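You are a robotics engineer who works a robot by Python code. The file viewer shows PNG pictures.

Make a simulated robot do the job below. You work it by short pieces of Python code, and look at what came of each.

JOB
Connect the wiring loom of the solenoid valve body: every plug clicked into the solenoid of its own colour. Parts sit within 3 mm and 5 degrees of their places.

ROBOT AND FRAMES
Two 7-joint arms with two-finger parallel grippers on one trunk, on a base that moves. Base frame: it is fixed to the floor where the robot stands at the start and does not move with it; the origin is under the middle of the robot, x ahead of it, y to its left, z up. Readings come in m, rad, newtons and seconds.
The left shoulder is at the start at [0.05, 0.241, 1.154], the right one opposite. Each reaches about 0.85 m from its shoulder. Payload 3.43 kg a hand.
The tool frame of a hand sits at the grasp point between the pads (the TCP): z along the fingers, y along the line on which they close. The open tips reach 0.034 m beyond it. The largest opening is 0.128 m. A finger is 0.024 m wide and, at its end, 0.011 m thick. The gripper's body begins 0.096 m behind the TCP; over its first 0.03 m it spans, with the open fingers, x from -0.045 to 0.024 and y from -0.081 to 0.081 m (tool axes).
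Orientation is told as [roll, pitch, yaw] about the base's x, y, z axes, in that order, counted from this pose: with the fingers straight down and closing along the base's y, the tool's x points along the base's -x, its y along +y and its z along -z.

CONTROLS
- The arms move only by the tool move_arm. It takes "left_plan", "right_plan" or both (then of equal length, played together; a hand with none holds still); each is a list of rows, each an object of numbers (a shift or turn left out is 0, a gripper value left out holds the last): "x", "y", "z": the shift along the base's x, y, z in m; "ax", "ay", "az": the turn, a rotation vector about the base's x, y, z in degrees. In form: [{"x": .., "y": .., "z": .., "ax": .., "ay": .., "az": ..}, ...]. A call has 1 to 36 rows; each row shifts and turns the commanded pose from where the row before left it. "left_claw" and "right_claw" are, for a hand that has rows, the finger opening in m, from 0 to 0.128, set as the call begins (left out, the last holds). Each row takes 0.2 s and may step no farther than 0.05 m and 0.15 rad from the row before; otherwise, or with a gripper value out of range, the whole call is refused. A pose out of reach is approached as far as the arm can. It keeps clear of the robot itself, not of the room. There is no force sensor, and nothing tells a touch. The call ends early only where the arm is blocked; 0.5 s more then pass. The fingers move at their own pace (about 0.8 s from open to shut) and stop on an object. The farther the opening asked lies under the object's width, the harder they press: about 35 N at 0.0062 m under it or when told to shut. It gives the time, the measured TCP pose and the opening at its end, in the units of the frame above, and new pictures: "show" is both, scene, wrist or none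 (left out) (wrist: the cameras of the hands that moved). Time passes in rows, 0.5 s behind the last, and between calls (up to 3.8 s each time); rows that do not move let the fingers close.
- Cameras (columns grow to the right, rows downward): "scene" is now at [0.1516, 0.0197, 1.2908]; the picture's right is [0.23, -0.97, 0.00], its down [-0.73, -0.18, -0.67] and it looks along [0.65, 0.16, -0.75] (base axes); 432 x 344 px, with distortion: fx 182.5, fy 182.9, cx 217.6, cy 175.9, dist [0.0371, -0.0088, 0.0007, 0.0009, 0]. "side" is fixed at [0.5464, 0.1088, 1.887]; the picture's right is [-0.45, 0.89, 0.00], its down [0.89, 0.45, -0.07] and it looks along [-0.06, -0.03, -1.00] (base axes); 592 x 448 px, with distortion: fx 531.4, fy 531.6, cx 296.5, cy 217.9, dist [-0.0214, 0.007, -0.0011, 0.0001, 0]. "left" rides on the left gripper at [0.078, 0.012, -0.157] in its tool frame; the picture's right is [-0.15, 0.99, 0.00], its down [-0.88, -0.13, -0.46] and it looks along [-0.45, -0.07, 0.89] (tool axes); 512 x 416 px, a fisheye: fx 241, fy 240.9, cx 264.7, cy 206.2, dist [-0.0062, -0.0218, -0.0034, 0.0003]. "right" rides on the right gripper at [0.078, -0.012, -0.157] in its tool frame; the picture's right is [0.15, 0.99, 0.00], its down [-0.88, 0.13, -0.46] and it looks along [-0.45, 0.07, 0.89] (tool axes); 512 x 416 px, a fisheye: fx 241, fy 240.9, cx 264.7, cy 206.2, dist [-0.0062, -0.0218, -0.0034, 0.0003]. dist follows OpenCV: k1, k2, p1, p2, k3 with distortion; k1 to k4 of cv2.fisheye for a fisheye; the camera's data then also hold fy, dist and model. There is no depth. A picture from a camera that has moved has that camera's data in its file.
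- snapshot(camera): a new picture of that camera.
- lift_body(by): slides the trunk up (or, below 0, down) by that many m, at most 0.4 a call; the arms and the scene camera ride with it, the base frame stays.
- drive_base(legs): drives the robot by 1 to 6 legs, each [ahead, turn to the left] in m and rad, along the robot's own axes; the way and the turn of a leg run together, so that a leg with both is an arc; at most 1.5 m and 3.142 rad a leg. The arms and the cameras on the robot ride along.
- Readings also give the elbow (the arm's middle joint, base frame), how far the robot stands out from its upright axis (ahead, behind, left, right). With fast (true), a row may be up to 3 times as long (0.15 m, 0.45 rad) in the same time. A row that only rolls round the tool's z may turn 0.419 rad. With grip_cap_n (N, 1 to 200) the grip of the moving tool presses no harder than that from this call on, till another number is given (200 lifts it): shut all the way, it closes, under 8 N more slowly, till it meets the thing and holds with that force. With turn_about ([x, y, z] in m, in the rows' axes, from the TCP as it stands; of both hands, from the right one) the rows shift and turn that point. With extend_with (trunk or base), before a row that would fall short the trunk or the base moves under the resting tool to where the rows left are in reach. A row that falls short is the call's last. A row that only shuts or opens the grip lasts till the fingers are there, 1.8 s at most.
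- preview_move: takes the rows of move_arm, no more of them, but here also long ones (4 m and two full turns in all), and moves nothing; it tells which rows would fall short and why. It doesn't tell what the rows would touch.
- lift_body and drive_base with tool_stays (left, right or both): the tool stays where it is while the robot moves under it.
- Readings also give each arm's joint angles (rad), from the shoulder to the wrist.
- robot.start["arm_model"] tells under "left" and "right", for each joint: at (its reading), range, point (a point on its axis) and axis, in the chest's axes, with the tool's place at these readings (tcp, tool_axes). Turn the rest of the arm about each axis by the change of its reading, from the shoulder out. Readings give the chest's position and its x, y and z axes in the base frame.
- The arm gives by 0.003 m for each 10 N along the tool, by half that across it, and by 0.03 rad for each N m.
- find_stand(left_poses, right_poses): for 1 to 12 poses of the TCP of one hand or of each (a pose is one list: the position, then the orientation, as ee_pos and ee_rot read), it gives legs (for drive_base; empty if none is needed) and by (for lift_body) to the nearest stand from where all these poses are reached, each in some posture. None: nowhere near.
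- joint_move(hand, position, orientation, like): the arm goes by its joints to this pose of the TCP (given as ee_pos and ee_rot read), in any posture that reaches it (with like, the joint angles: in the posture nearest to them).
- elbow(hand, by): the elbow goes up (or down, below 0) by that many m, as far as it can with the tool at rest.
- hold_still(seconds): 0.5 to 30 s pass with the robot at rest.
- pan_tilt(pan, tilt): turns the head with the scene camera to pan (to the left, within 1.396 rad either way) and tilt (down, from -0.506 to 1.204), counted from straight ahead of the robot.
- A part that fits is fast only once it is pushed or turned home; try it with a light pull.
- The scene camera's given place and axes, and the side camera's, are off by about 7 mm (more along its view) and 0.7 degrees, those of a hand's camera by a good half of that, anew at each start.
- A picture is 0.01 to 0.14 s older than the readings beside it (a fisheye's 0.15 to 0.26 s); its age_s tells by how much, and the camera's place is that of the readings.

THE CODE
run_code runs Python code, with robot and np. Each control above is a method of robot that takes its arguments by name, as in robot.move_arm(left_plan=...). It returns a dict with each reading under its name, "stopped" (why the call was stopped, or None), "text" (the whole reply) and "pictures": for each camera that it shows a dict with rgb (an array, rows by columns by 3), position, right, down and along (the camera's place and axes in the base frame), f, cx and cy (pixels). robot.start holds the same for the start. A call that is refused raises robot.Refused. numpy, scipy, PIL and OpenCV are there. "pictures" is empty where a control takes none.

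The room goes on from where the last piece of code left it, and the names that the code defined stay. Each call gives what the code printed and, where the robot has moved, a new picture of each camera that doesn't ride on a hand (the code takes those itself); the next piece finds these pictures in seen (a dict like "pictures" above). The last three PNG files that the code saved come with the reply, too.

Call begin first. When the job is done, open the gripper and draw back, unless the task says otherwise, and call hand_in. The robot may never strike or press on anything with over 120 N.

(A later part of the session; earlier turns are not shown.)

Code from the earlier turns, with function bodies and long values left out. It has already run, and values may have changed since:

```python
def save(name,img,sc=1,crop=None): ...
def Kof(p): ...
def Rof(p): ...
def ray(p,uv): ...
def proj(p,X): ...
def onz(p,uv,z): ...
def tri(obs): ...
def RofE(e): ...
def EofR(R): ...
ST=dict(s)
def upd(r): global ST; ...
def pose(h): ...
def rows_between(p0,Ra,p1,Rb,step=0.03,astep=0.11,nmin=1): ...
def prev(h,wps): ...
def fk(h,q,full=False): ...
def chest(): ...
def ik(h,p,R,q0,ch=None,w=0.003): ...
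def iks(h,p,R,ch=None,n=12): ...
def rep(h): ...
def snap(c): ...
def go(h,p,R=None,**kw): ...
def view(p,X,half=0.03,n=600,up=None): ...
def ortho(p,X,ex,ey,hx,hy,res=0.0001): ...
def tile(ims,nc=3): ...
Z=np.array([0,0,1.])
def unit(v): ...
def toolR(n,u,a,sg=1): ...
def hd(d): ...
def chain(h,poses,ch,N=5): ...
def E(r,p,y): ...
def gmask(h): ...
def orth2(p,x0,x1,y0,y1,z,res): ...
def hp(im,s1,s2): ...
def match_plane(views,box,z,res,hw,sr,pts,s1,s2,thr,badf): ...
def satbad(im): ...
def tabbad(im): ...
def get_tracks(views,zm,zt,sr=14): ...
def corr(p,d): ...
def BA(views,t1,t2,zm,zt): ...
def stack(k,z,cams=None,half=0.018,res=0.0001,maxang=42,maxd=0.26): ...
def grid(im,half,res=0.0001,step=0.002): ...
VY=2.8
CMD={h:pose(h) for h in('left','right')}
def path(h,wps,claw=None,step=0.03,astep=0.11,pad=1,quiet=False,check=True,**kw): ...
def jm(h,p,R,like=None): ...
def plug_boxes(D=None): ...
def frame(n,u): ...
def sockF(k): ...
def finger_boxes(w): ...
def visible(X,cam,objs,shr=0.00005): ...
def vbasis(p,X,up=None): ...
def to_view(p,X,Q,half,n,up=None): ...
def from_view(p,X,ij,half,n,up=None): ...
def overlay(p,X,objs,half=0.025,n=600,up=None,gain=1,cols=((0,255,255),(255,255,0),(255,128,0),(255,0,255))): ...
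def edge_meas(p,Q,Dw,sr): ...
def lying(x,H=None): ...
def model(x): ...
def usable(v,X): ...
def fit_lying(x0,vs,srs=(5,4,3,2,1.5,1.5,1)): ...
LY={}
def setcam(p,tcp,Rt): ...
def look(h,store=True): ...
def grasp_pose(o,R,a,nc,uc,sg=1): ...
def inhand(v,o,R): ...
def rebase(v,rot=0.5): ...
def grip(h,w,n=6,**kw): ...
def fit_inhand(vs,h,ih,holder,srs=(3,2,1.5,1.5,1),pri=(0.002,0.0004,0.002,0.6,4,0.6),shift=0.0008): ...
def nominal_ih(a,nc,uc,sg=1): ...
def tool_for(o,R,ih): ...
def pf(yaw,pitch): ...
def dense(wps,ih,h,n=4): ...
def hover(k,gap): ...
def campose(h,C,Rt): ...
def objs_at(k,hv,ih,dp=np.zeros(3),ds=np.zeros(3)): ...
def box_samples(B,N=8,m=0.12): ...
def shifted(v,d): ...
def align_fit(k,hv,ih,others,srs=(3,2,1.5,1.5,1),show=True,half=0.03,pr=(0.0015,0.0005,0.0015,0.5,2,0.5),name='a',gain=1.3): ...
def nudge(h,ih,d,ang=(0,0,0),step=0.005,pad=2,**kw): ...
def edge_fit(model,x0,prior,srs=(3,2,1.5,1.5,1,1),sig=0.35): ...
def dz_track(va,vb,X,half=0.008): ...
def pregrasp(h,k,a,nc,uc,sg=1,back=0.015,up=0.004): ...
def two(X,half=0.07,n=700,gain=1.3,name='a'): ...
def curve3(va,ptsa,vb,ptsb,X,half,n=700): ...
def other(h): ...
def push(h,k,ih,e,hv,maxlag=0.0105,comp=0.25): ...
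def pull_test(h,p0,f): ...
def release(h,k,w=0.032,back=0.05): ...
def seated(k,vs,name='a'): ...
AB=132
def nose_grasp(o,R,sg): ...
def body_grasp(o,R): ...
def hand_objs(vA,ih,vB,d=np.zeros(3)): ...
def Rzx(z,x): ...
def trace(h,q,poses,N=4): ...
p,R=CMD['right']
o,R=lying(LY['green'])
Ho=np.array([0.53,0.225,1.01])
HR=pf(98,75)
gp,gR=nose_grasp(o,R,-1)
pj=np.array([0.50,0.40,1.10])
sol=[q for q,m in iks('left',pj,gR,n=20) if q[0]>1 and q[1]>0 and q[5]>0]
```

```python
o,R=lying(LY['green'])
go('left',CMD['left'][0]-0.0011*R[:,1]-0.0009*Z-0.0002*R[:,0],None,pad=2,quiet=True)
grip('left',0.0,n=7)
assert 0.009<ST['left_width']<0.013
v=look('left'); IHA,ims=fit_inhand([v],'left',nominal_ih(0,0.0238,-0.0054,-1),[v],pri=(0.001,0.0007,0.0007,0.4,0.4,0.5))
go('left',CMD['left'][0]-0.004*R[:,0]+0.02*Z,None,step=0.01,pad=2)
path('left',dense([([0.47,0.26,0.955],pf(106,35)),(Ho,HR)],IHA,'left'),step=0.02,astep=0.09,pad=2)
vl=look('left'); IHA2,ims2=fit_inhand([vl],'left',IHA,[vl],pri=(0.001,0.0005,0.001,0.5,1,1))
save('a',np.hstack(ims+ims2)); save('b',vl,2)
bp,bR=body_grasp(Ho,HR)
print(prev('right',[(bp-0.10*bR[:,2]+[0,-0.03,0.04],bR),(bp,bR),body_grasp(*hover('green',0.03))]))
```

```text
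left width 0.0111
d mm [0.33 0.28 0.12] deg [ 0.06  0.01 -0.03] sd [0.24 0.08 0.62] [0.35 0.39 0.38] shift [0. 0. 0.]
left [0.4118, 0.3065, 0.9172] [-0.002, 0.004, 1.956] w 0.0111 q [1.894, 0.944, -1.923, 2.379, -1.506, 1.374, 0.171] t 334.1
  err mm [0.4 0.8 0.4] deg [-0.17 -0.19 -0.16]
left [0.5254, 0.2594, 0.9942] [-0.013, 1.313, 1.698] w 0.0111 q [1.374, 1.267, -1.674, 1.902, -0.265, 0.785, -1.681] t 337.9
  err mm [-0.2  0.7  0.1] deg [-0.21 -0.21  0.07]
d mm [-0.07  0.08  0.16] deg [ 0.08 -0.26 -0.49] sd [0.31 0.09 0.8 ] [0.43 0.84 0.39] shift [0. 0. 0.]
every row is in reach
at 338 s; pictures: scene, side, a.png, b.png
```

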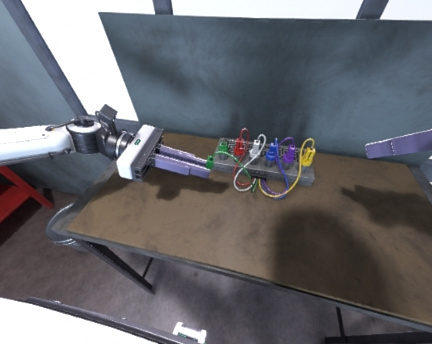

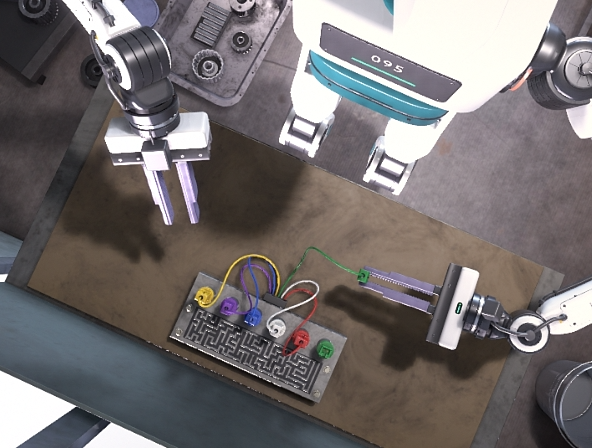

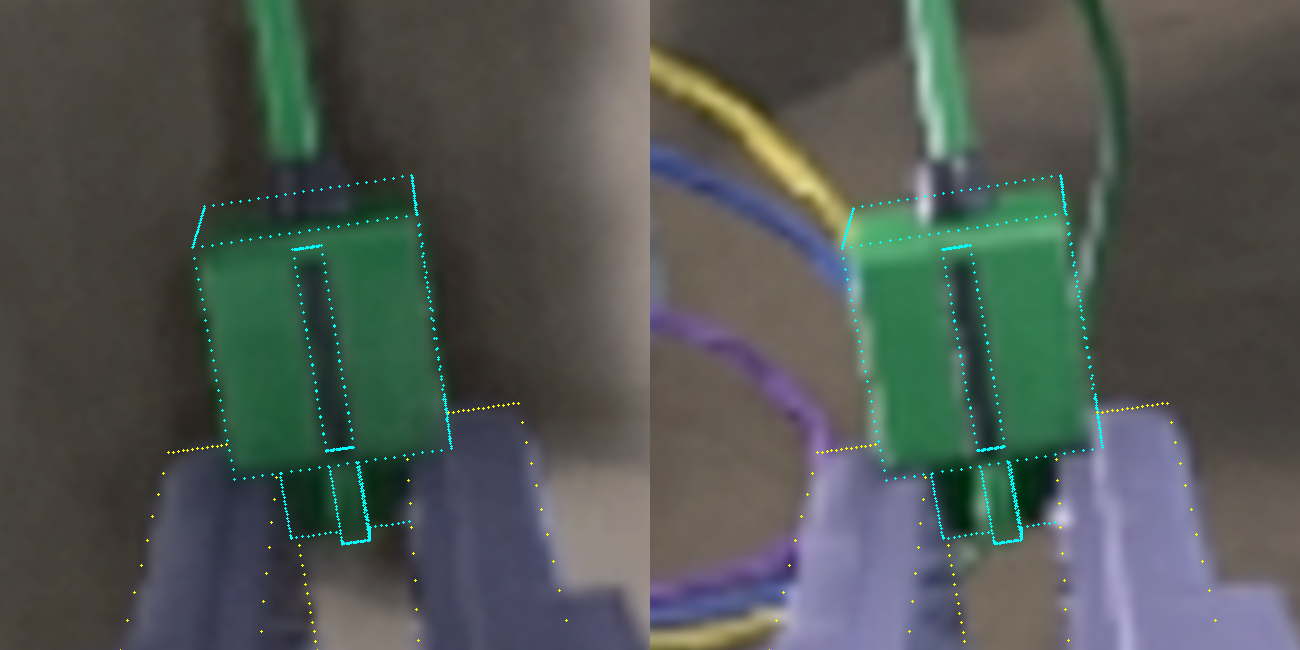

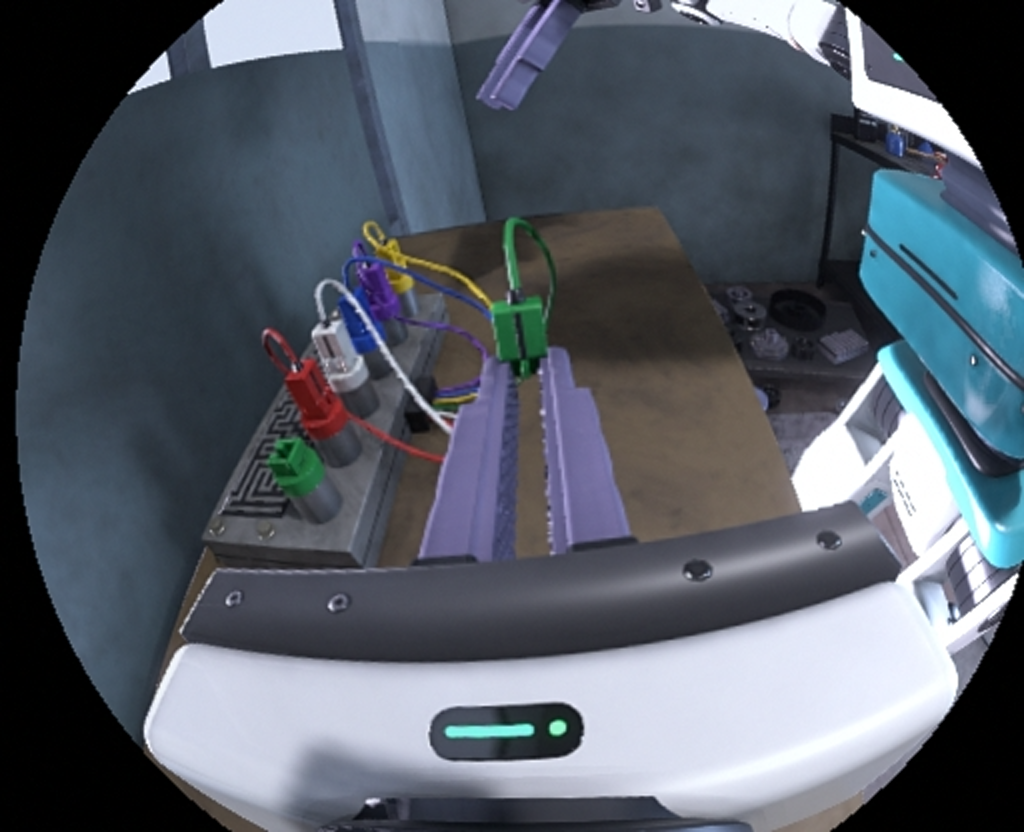

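```python
po,pR=vl['tcp']+vl['Rt']@IHA[0],vl['Rt']@IHA[1]
bp,bR=body_grasp(po,pR)
path('right',[(bp-0.10*bR[:,2]+[0,-0.03,0.04],bR),(bp-0.06*bR[:,2],bR)],claw=0.055,pad=2)
vr=look('right'); save('b',vr,2)
go('right',bp-0.012*bR[:,2],bR,step=0.012,pad=2)
vl=look('left');vr=look('right')
ob=hand_objs(vl,IHA,vr); po,pR=ob[0][1:]
print('tip in plug frame',pR.T@(vr['tcp']+0.034*vr['Rt'][:,2]-po)*1e3)
save('a',tile([overlay(v,po,o_,0.04,650,gain=1.3) for v in(vr,vl) for o_ in(ob,[])],2))
```

```text
right [0.5399, 0.1449, 1.0629] [0.001, -0.987, 1.71] w 0.0547 q [1.588, 0.698, -1.484, 1.798, 2.241, -0.864, -0.784] t 341.4
  err mm [-1.  -0.4  2.5] deg [-0.23  0.18  0.01]
right [0.5359, 0.1852, 1.0368] [-0.001, -0.987, 1.71] w 0.0547 q [1.552, 0.593, -1.524, 1.778, 2.157, -0.773, -0.735] t 342.6
  err mm [0.5 0.1 2.7] deg [-0.22  0.12 -0.09]
tip in plug frame [ -9.8594   0.3519 -10.0014]
at 343 s; pictures: scene, side, b.png, a.png
```

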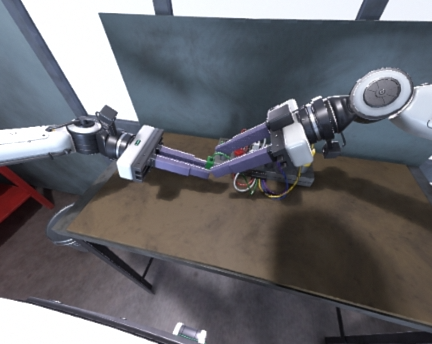

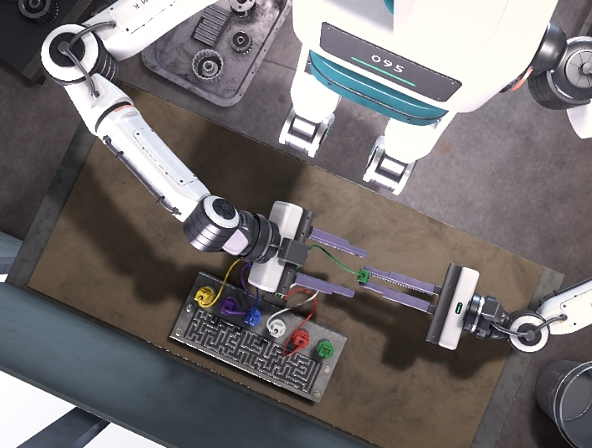

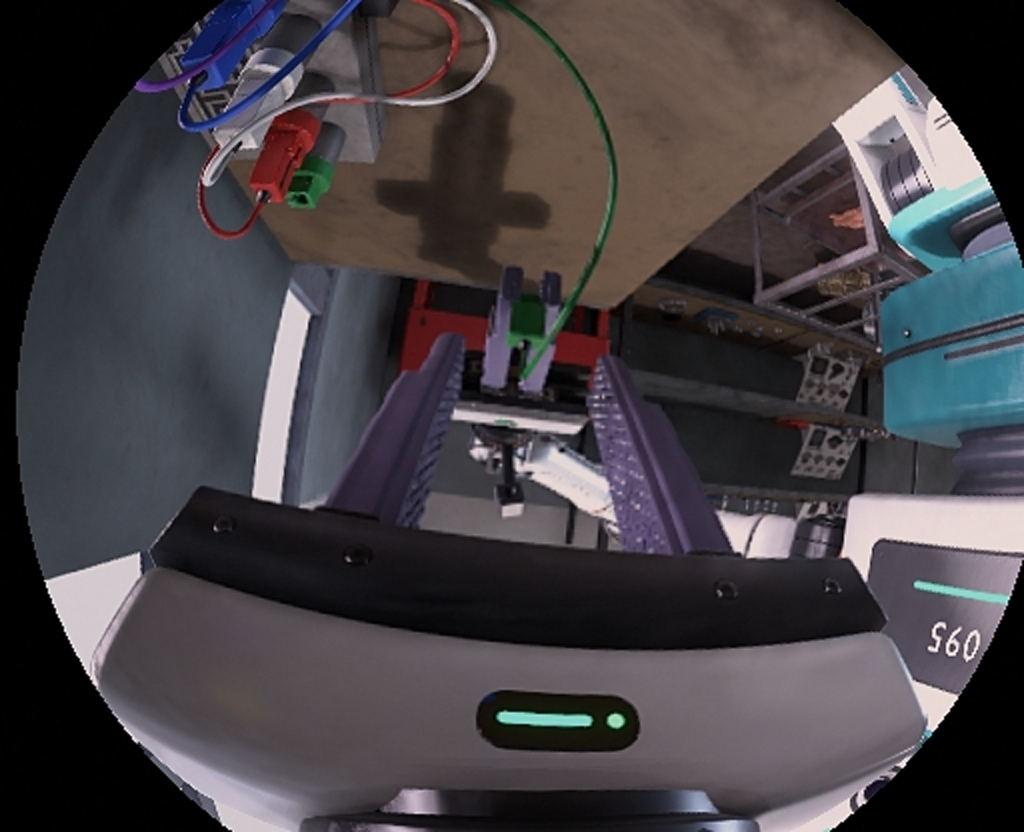

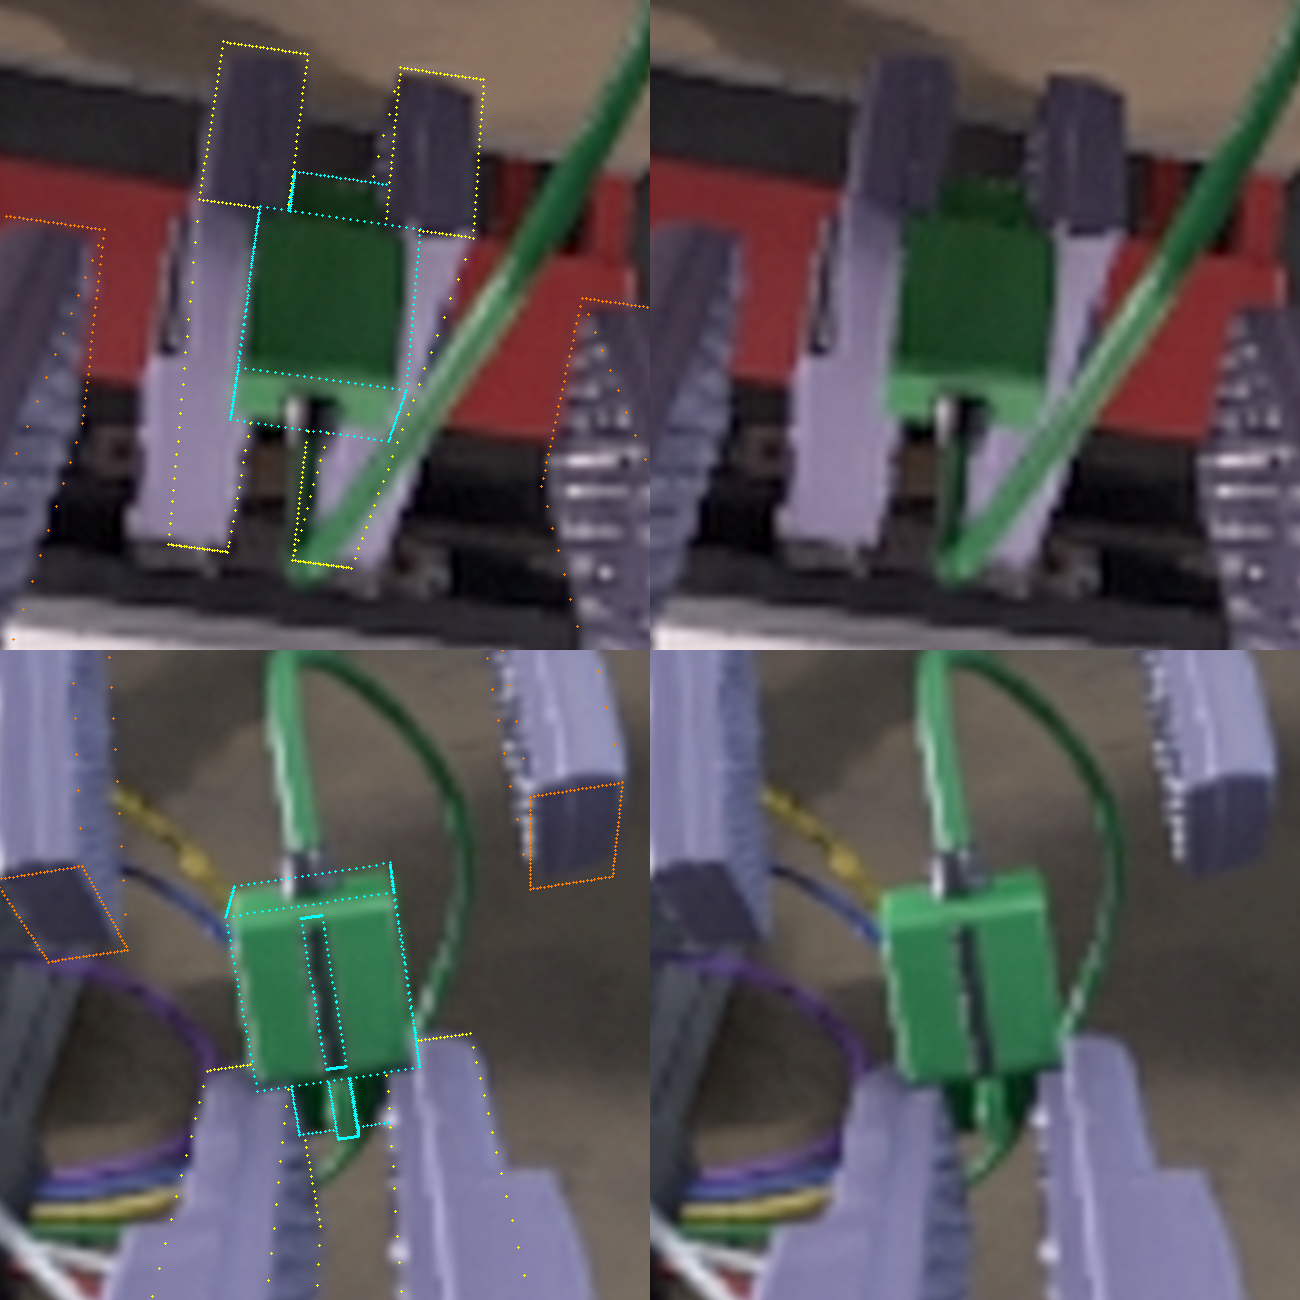

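```python
rebase(vr,0.5)
bp,bR=grasp_pose(po,pR,AB,0.0015,-0.0012,-1)
go('right',bp,bR,step=0.006,pad=2,claw=0.034)
vl=look('left');vr=look('right')
ob=hand_objs(vl,IHA,vr); po,pR=ob[0][1:]
print('tip in plug frame',pR.T@(vr['tcp']+0.034*vr['Rt'][:,2]-po)*1e3)
save('a',tile([overlay(v,po,o_,0.035,650,gain=1.3) for v in(vr,vl) for o_ in(ob,[])],2))
```

```text
right [0.5329, 0.1953, 1.0265] [-0.014, -0.991, 1.722] w 0.0342 q [1.538, 0.565, -1.538, 1.772, 2.126, -0.742, -0.724] t 343.7
  err mm [-0.9 -0.6 -0.9] deg [ 0.03 -0.27 -0.02]
tip in plug frame [ 1.8416  0.3366 -2.2311]
at 344 s; pictures: scene, side, a.png
```

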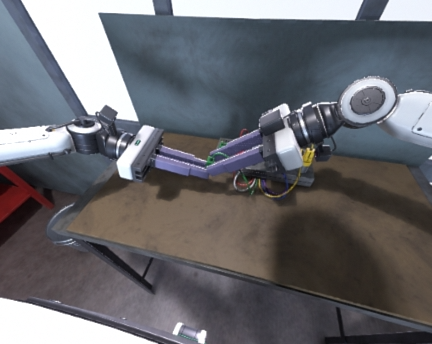

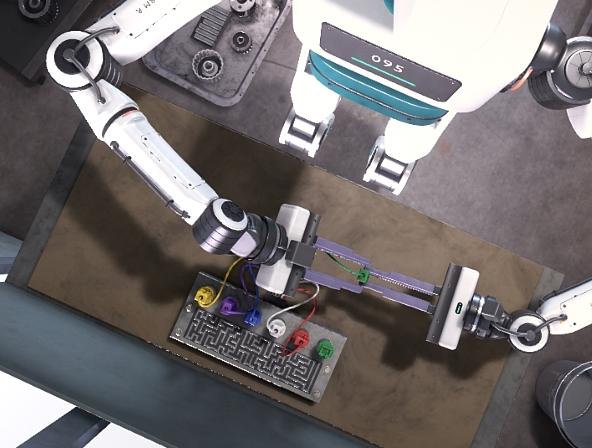

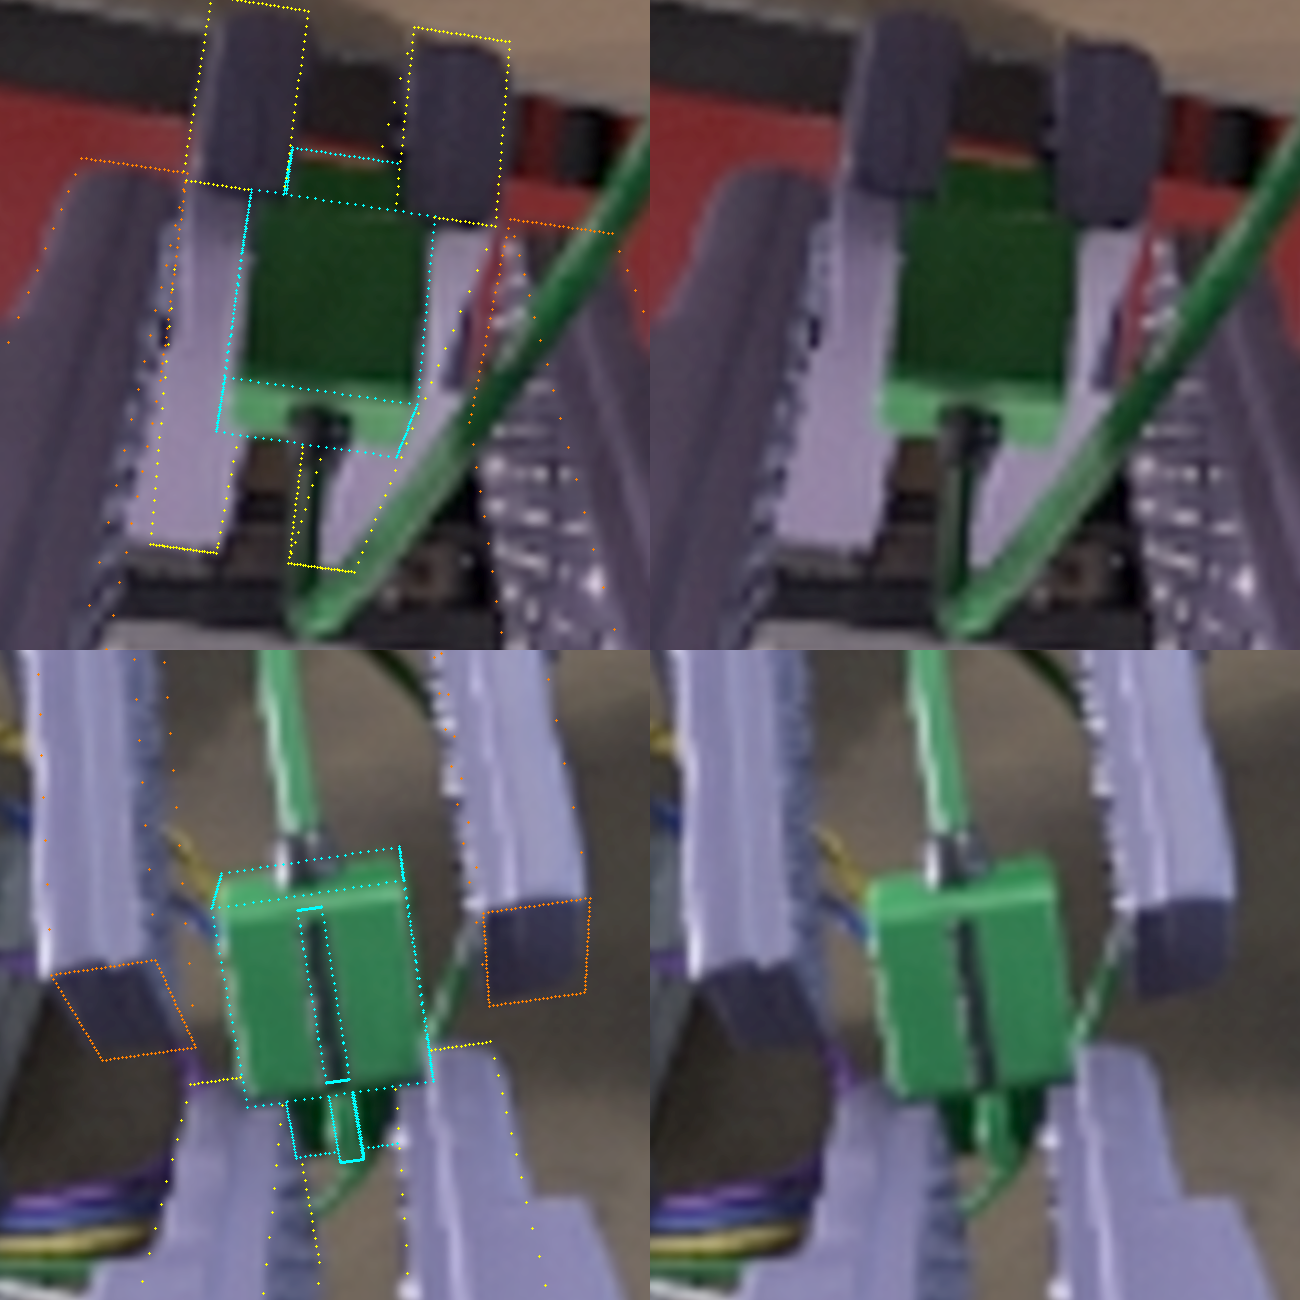

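```python
go('right',CMD['right'][0]+0.0008*pR[:,2]-0.0003*pR[:,0],None,pad=2,quiet=True)
grip('right',0.0,n=7)
assert 0.016<ST['right_width']<0.0195
vl=look('left');vr=look('right')
po,pR=vl['tcp']+vl['Rt']@IHA[0],vl['Rt']@IHA[1]
IH=inhand(vr,po,pR); print(IH)
grip('left',0.04,n=5)
Rr=CMD['left'][1]
go('left',CMD['left'][0]-0.06*Rr[:,2]-0.005*Z,None,step=0.012,pad=1)
vl=look('left');vr=look('right')
IH2,ims=fit_inhand([vr,vl],'right',(IH[0]*[1,0,1]+[0,-0.0003,0],IH[1]),[vr,vr],pri=(0.001,0.0003,0.001,0.3,0.5,0.3),srs=(2,1.5,1.5,1),shift=0.001)
save('a',np.hstack(ims)); IH=IH2
go('left',CMD['left'][0]+[0.0,0.05,0.04],None)
path('right',dense([([0.575,0.23,1.02],pf(50,88)),([0.625,0.232,1.005],pf(VY,90))],IH,'right'),step=0.02,astep=0.09,pad=2)
vr=look('right'); save('b',vr,2)
```

```text
right width 0.0179
(array([-0.002 ,  0.0001,  0.0334]), array([[ 0.6735, -0.0028, -0.7392],
       [ 0.0038,  1.    , -0.0003],
       [ 0.7392, -0.0027,  0.6735]]))
left width 0.0398
left [0.5167, 0.3174, 1.0053] [-0.012, 1.313, 1.701] w 0.0398 q [1.363, 1.381, -1.639, 1.833, -0.255, 0.967, -1.705] t 349.6
  err mm [-0.9  1.3  0.6] deg [-0.21 -0.19  0.19]
d mm [-0.4  -0.04  0.84] deg [-0.   -0.35 -0.05] sd [0.31 0.18 0.74] [0.28 0.46 0.27] shift [ 0.  -0.   0.  -0.3 -0.   0.1]
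left [0.5169, 0.3667, 1.0434] [-0.01, 1.311, 1.7] w 0.0398 q [1.417, 1.45, -1.576, 1.747, -0.264, 1.147, -1.627] t 350.5
  err mm [-0.7  0.6 -1.3] deg [-0.1  -0.15  0.02]
right [0.6006, 0.23, 1.0285] [-0.007, -0.734, 0.058] w 0.0179 q [2.096, -0.164, -1.911, 1.585, 1.349, -1.271, 1.806] t 355.9
  err mm [ 0.3 -1.2 -0.3] deg [-0.11 -0.07  0.28]
at 356 s; pictures: scene, side, a.png, b.png
```

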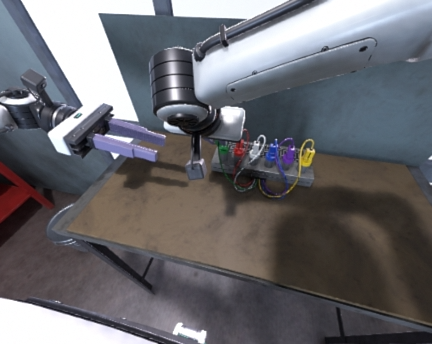

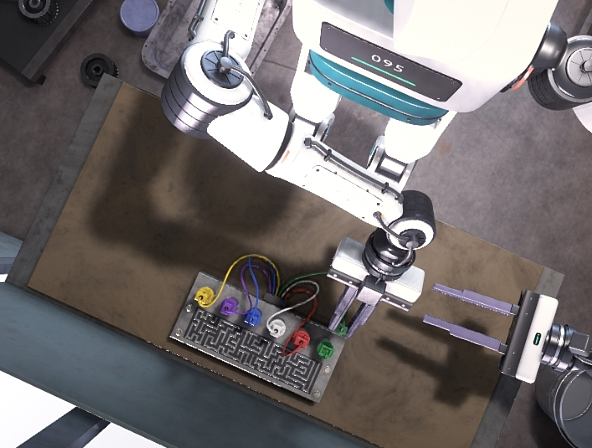

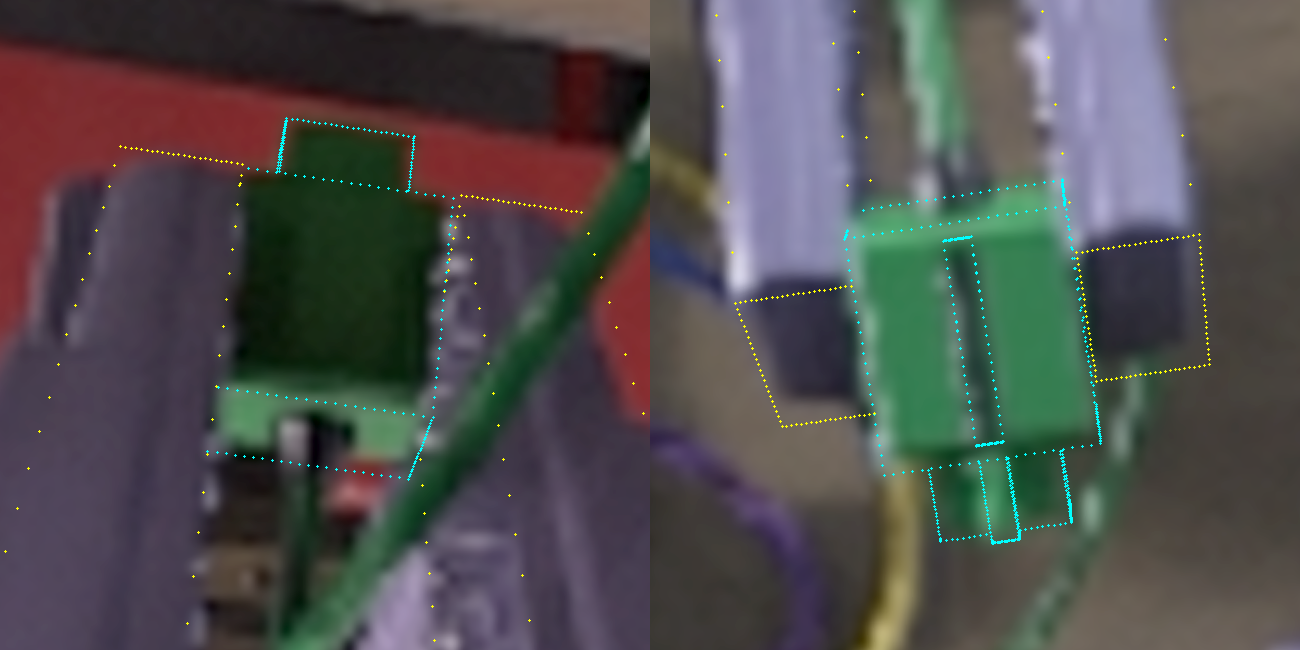

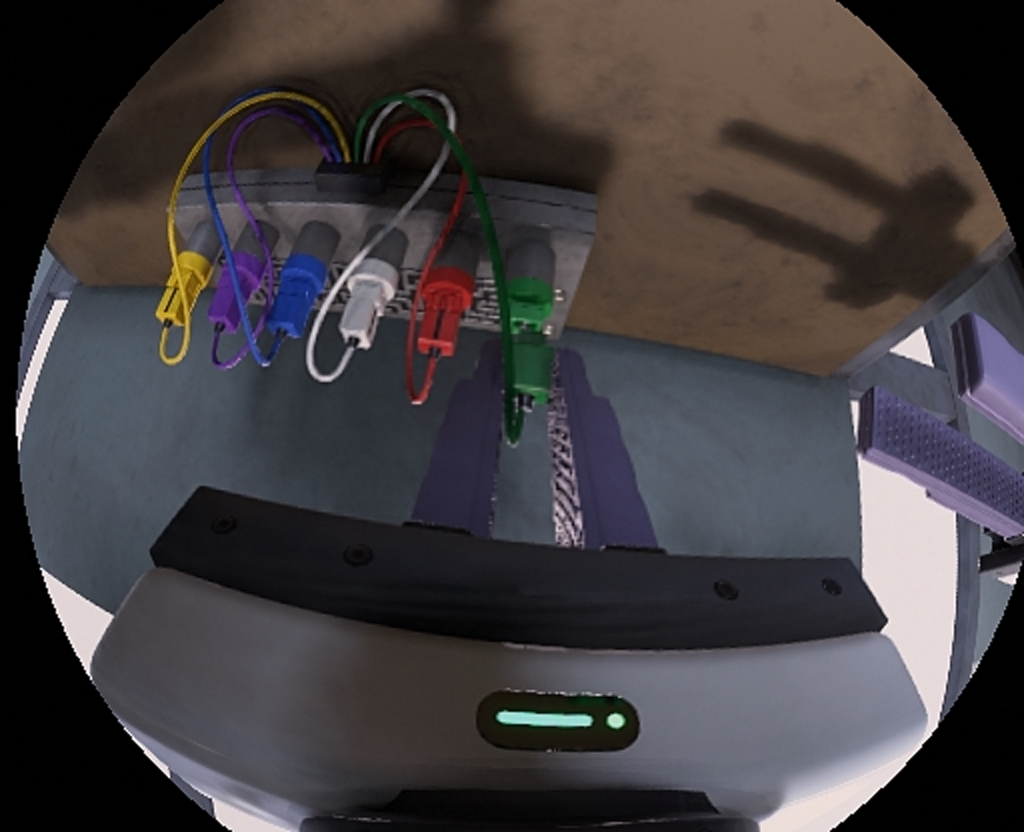

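```python
path('right',dense([hover('green',0.028),hover('green',0.011)],IH,'right',n=2),step=0.012,pad=2)
oR=Rzx(np.cos(np.radians(20))*hd(-80)-np.sin(np.radians(20))*Z,np.cos(np.radians(20))*hd(190)+np.sin(np.radians(20))*Z)
op,_=campose('left',[0.662,0.395,1.04],oR); print(op)
p,R=CMD['left']
wps=[([0.62,0.39,1.05],R),([0.72,0.36,1.03],oR),(op+[0,0.01,0.03],oR),(op,oR)]
path('left',wps,claw=0.01,step=0.025,pad=2)
vl=look('left');vr=look('right'); save('b',np.hstack([vl['rgb'],vr['rgb']]),1.4)
IH2,e,ang=align_fit('green',vr,IH,[vl],pr=(0.001,0.0003,0.001,0.4,1.2,0.4),gain=1.5,srs=(2.5,2,1.5,1.5,1))
```

```text
right [0.6515, 0.232, 1.0028] [-0.006, -0.735, 0.059] w 0.0179 q [2.005, -0.18, -1.979, 1.422, 1.309, -1.185, 1.7] t 357.9
  err mm [ 0.5  0.  -0.9] deg [-0.06 -0.13  0.38]
[0.7646 0.2698 0.9729]
left [0.7635, 0.2708, 0.9726] [-1.206, 0.31, 0.289] w 0.0097 q [1.372, 0.412, -1.466, 0.419, -0.422, 1.388, -2.913] t 363.2
  err mm [-1.1  1.  -0.3] deg [-0.14  0.02 -0.07]
ih d [ 1.76 -0.3   0.71] [-0.   -0.47 -0.07] cam shifts [-0.4 -0.2  1.1  0.6 -0.2 -0.3]
nose tip - rim centre (base mm) [-0.38 -0.6  10.29] tilt deg [-0.07 -0.59  0.36]
at 363 s; pictures: scene, side, b.png, a.png
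```

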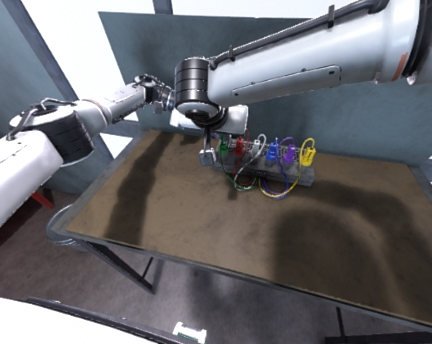

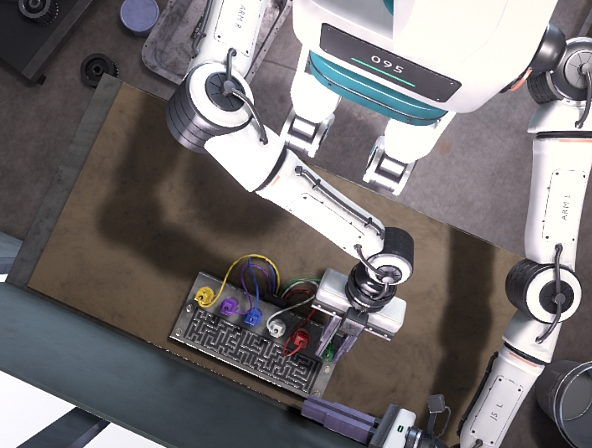

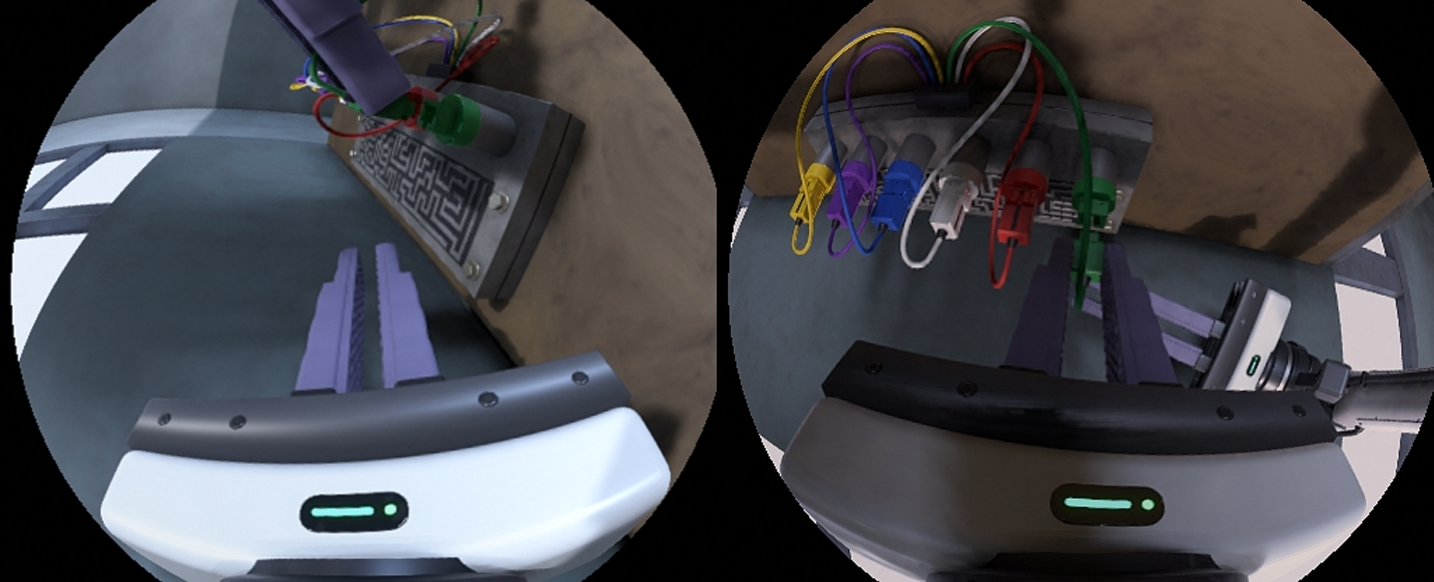

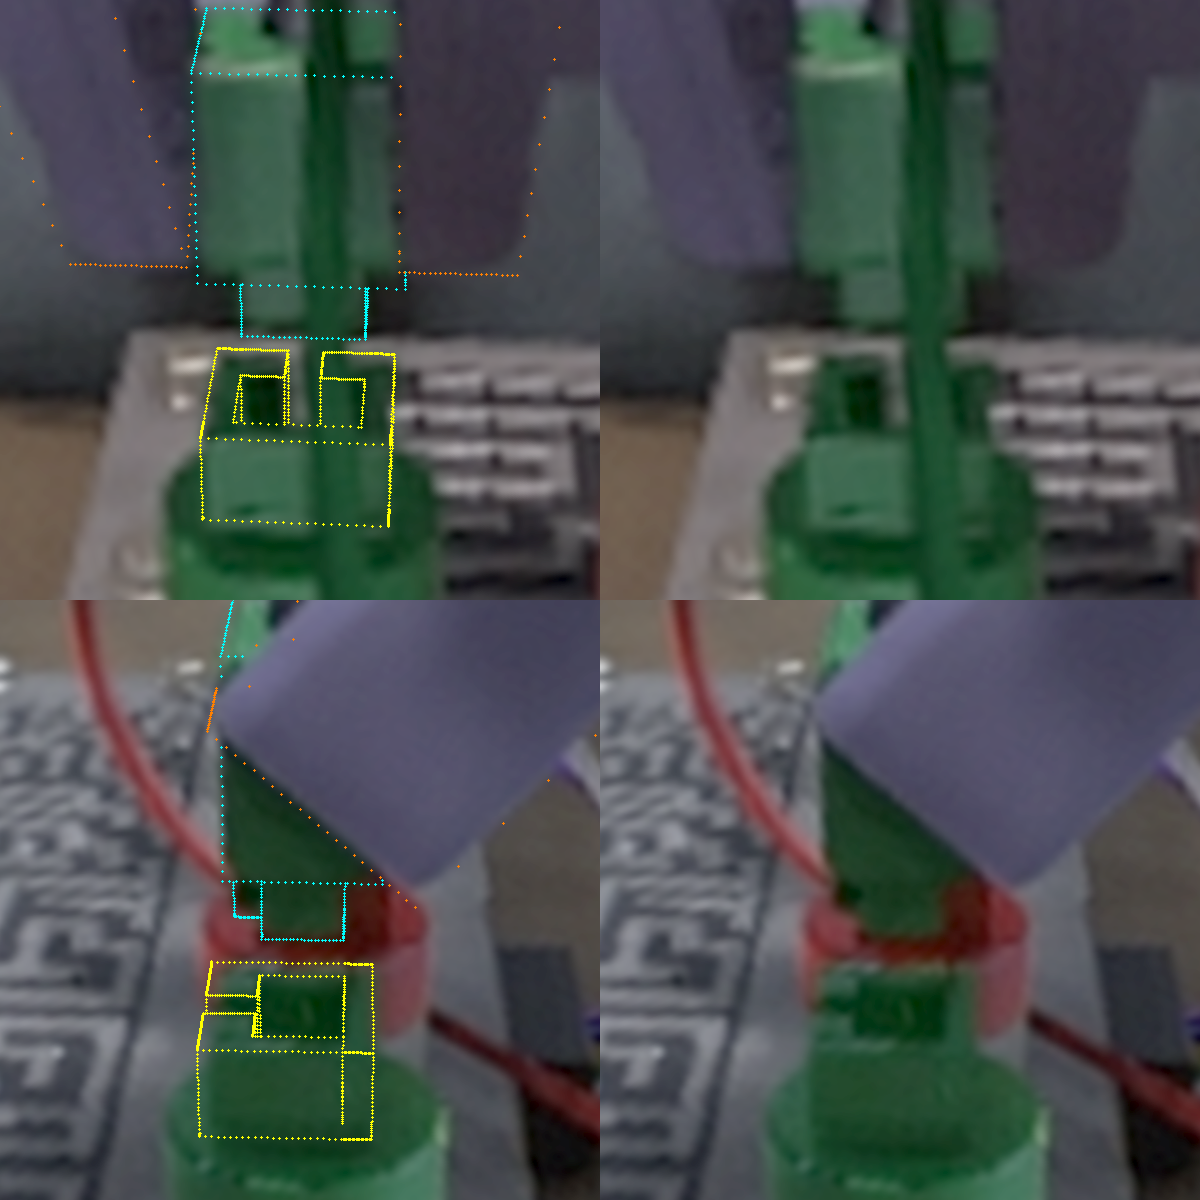

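```python
IH=(IH2[0]-0.001*IH2[1][:,0],IH2[1])
nudge('right',IH,[0.0002,0.0005,-0.009],-0.5*ang)
vl=look('left');vr=look('right')
IH2,e,ang=align_fit('green',vr,IH,[vl],pr=(0.0004,0.0003,0.0004,0.3,0.5,0.3),gain=1.6,srs=(1.5,1.5,1,1))
```

```text
right [0.6525, 0.2323, 0.9947] [-0.007, -0.734, 0.05] w 0.0179 q [1.991, -0.188, -1.986, 1.417, 1.3, -1.189, 1.716] t 364.0
  err mm [ 1.  -0.2 -0.1] deg [-0.14 -0.37 -0.  ]
ih d [-0.04 -0.06  0.2 ] [-0.08 -0.09  0.04] cam shifts [ 1.2  0.  -0.1  1.   0.3 -0.2]
nose tip - rim centre (base mm) [ 1.83 -0.36  1.44] tilt deg [-0.02 -0.62 -0.07]
at 364 s; pictures: scene, side, a.png
```

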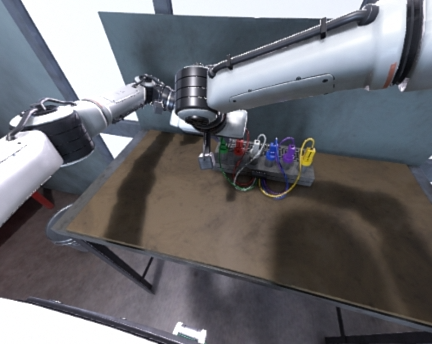

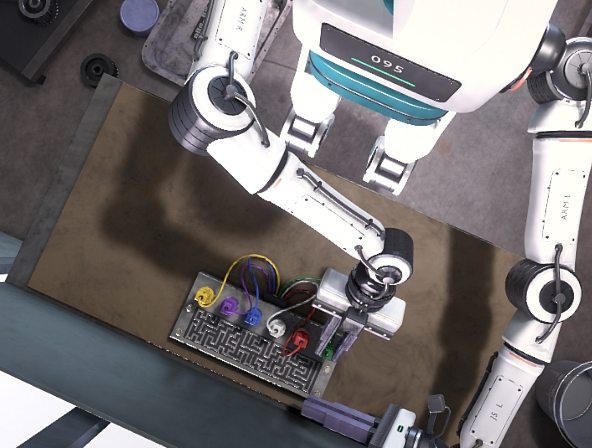

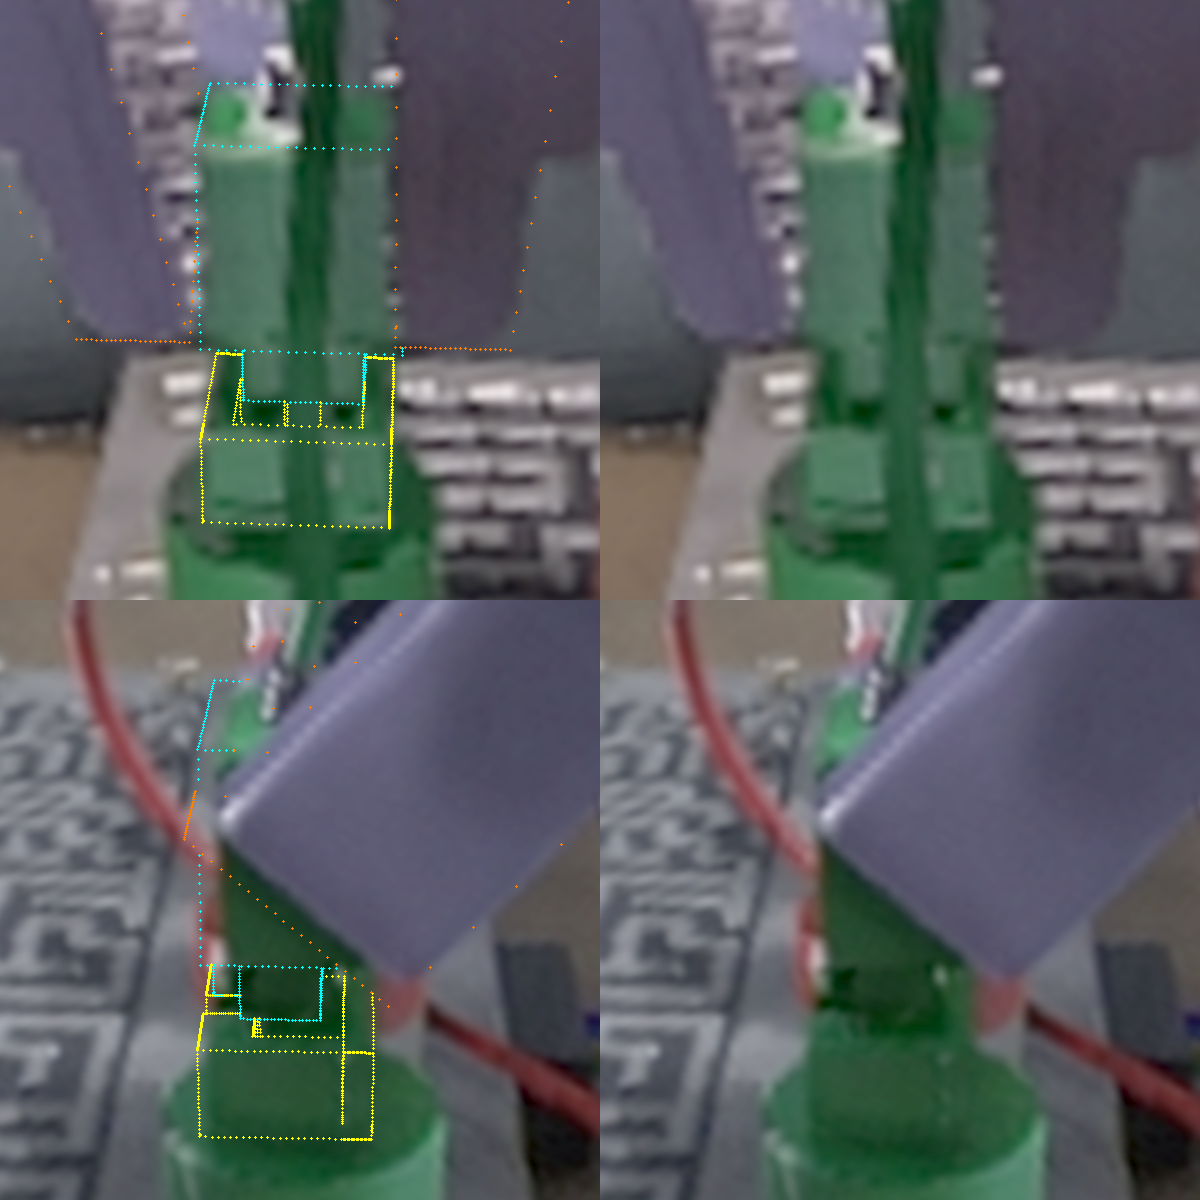

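```python
vr2=setcam(dict(vr),vr['tcp']-[0.0014,0,0],vr['Rt'])
IH2,e,ang=align_fit('green',vr2,IH,[vl],pr=(0.0006,0.0003,0.0006,0.3,0.5,0.3),gain=1.6,srs=(2.5,2,1.5,1.5,1))
```

```text
ih d [-0.27 -0.06  0.37] [-0.11  0.12  0.04] cam shifts [ 0.4 -0.  -0.5  1.1  0.4 -0.3]
nose tip - rim centre (base mm) [-0.14 -0.4   1.13] tilt deg [-0.   -0.42 -0.06]
at 364 s; pictures: a.png
```

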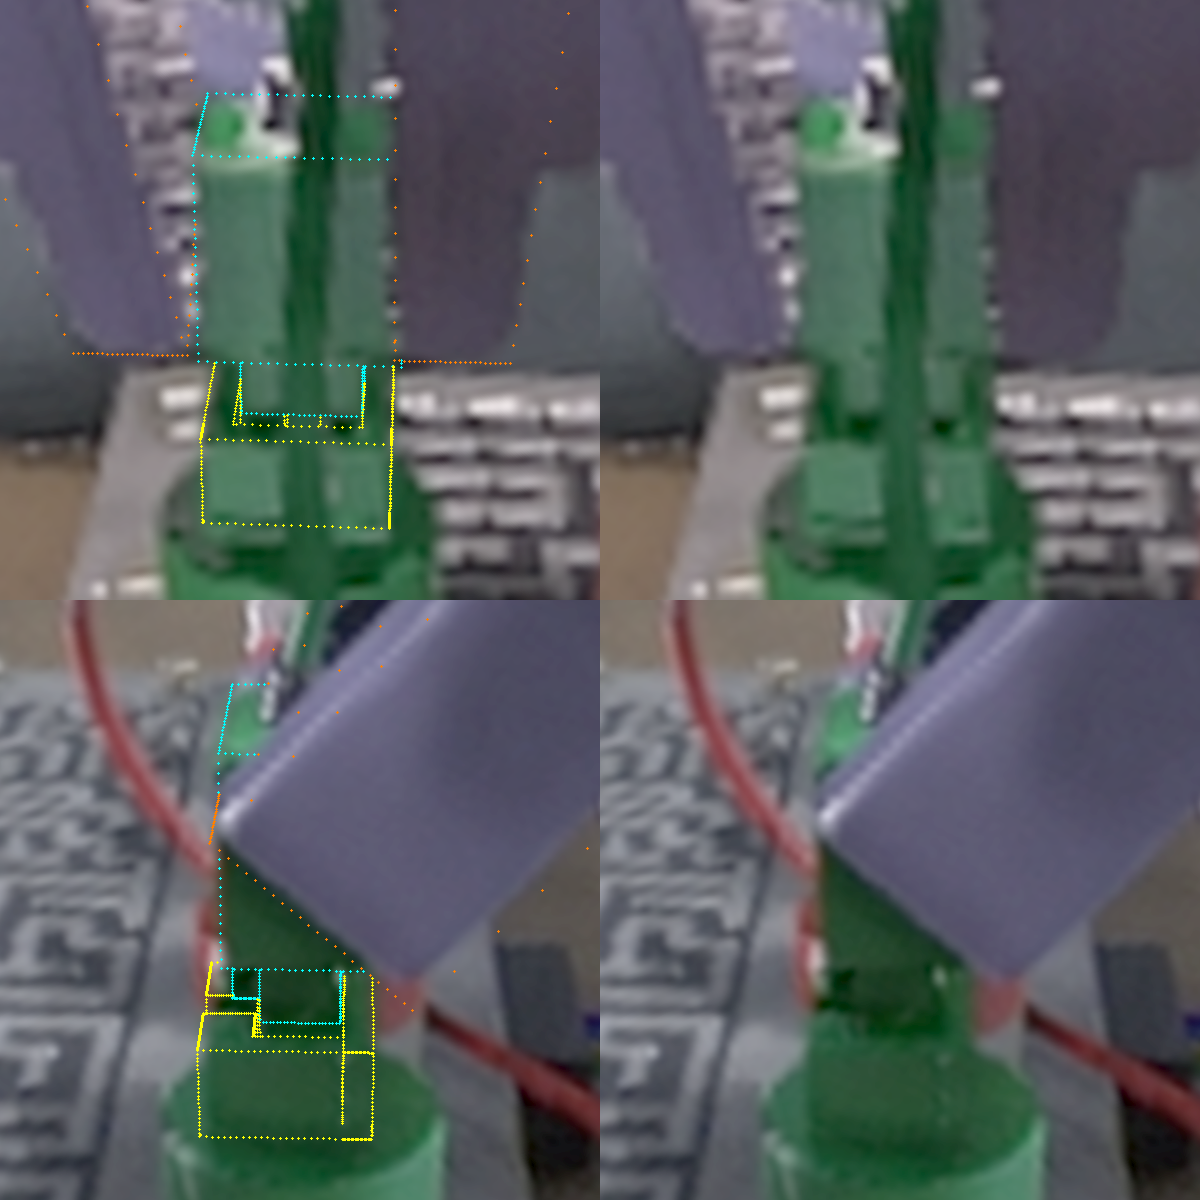

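```python
IH=IH2
p0,f=push('right','green',IH,e+[0,0,0.0005],vr)
vl=look('left');vr=look('right')
IH2,e,ang=align_fit('green',vr,IH,[vl],pr=(0.0007,0.0003,0.0007,0.3,1,0.3),gain=1.6,srs=(2.5,2,1.5,1.5,1))
```

```text
cmd 3.0 depth 1.1 lag 0.2 [-0.7 -0.2]
cmd 6.0 depth 2.0 lag 2.4 [-0.8  0.3]
cmd 9.0 depth 3.6 lag 3.8 [-0.5  0.3]
cmd 12.0 depth 4.0 lag 6.4 [-0.8 -0.6]
cmd 15.0 depth 8.3 lag 5.0 [-0.2 -0. ]
cmd 18.0 depth 8.7 lag 7.6 [-0.5 -0.1]
ih d [-0.08 -0.24 -0.01] [-0.02 -0.59  0.03] cam shifts [-0.2  0.1  0.6  0.9  0.2  0. ]
nose tip - rim centre (base mm) [ 0.66 -0.59 -7.95] tilt deg [ 0.1  -1.32 -0.08]
at 371 s; pictures: scene, side, a.png
```

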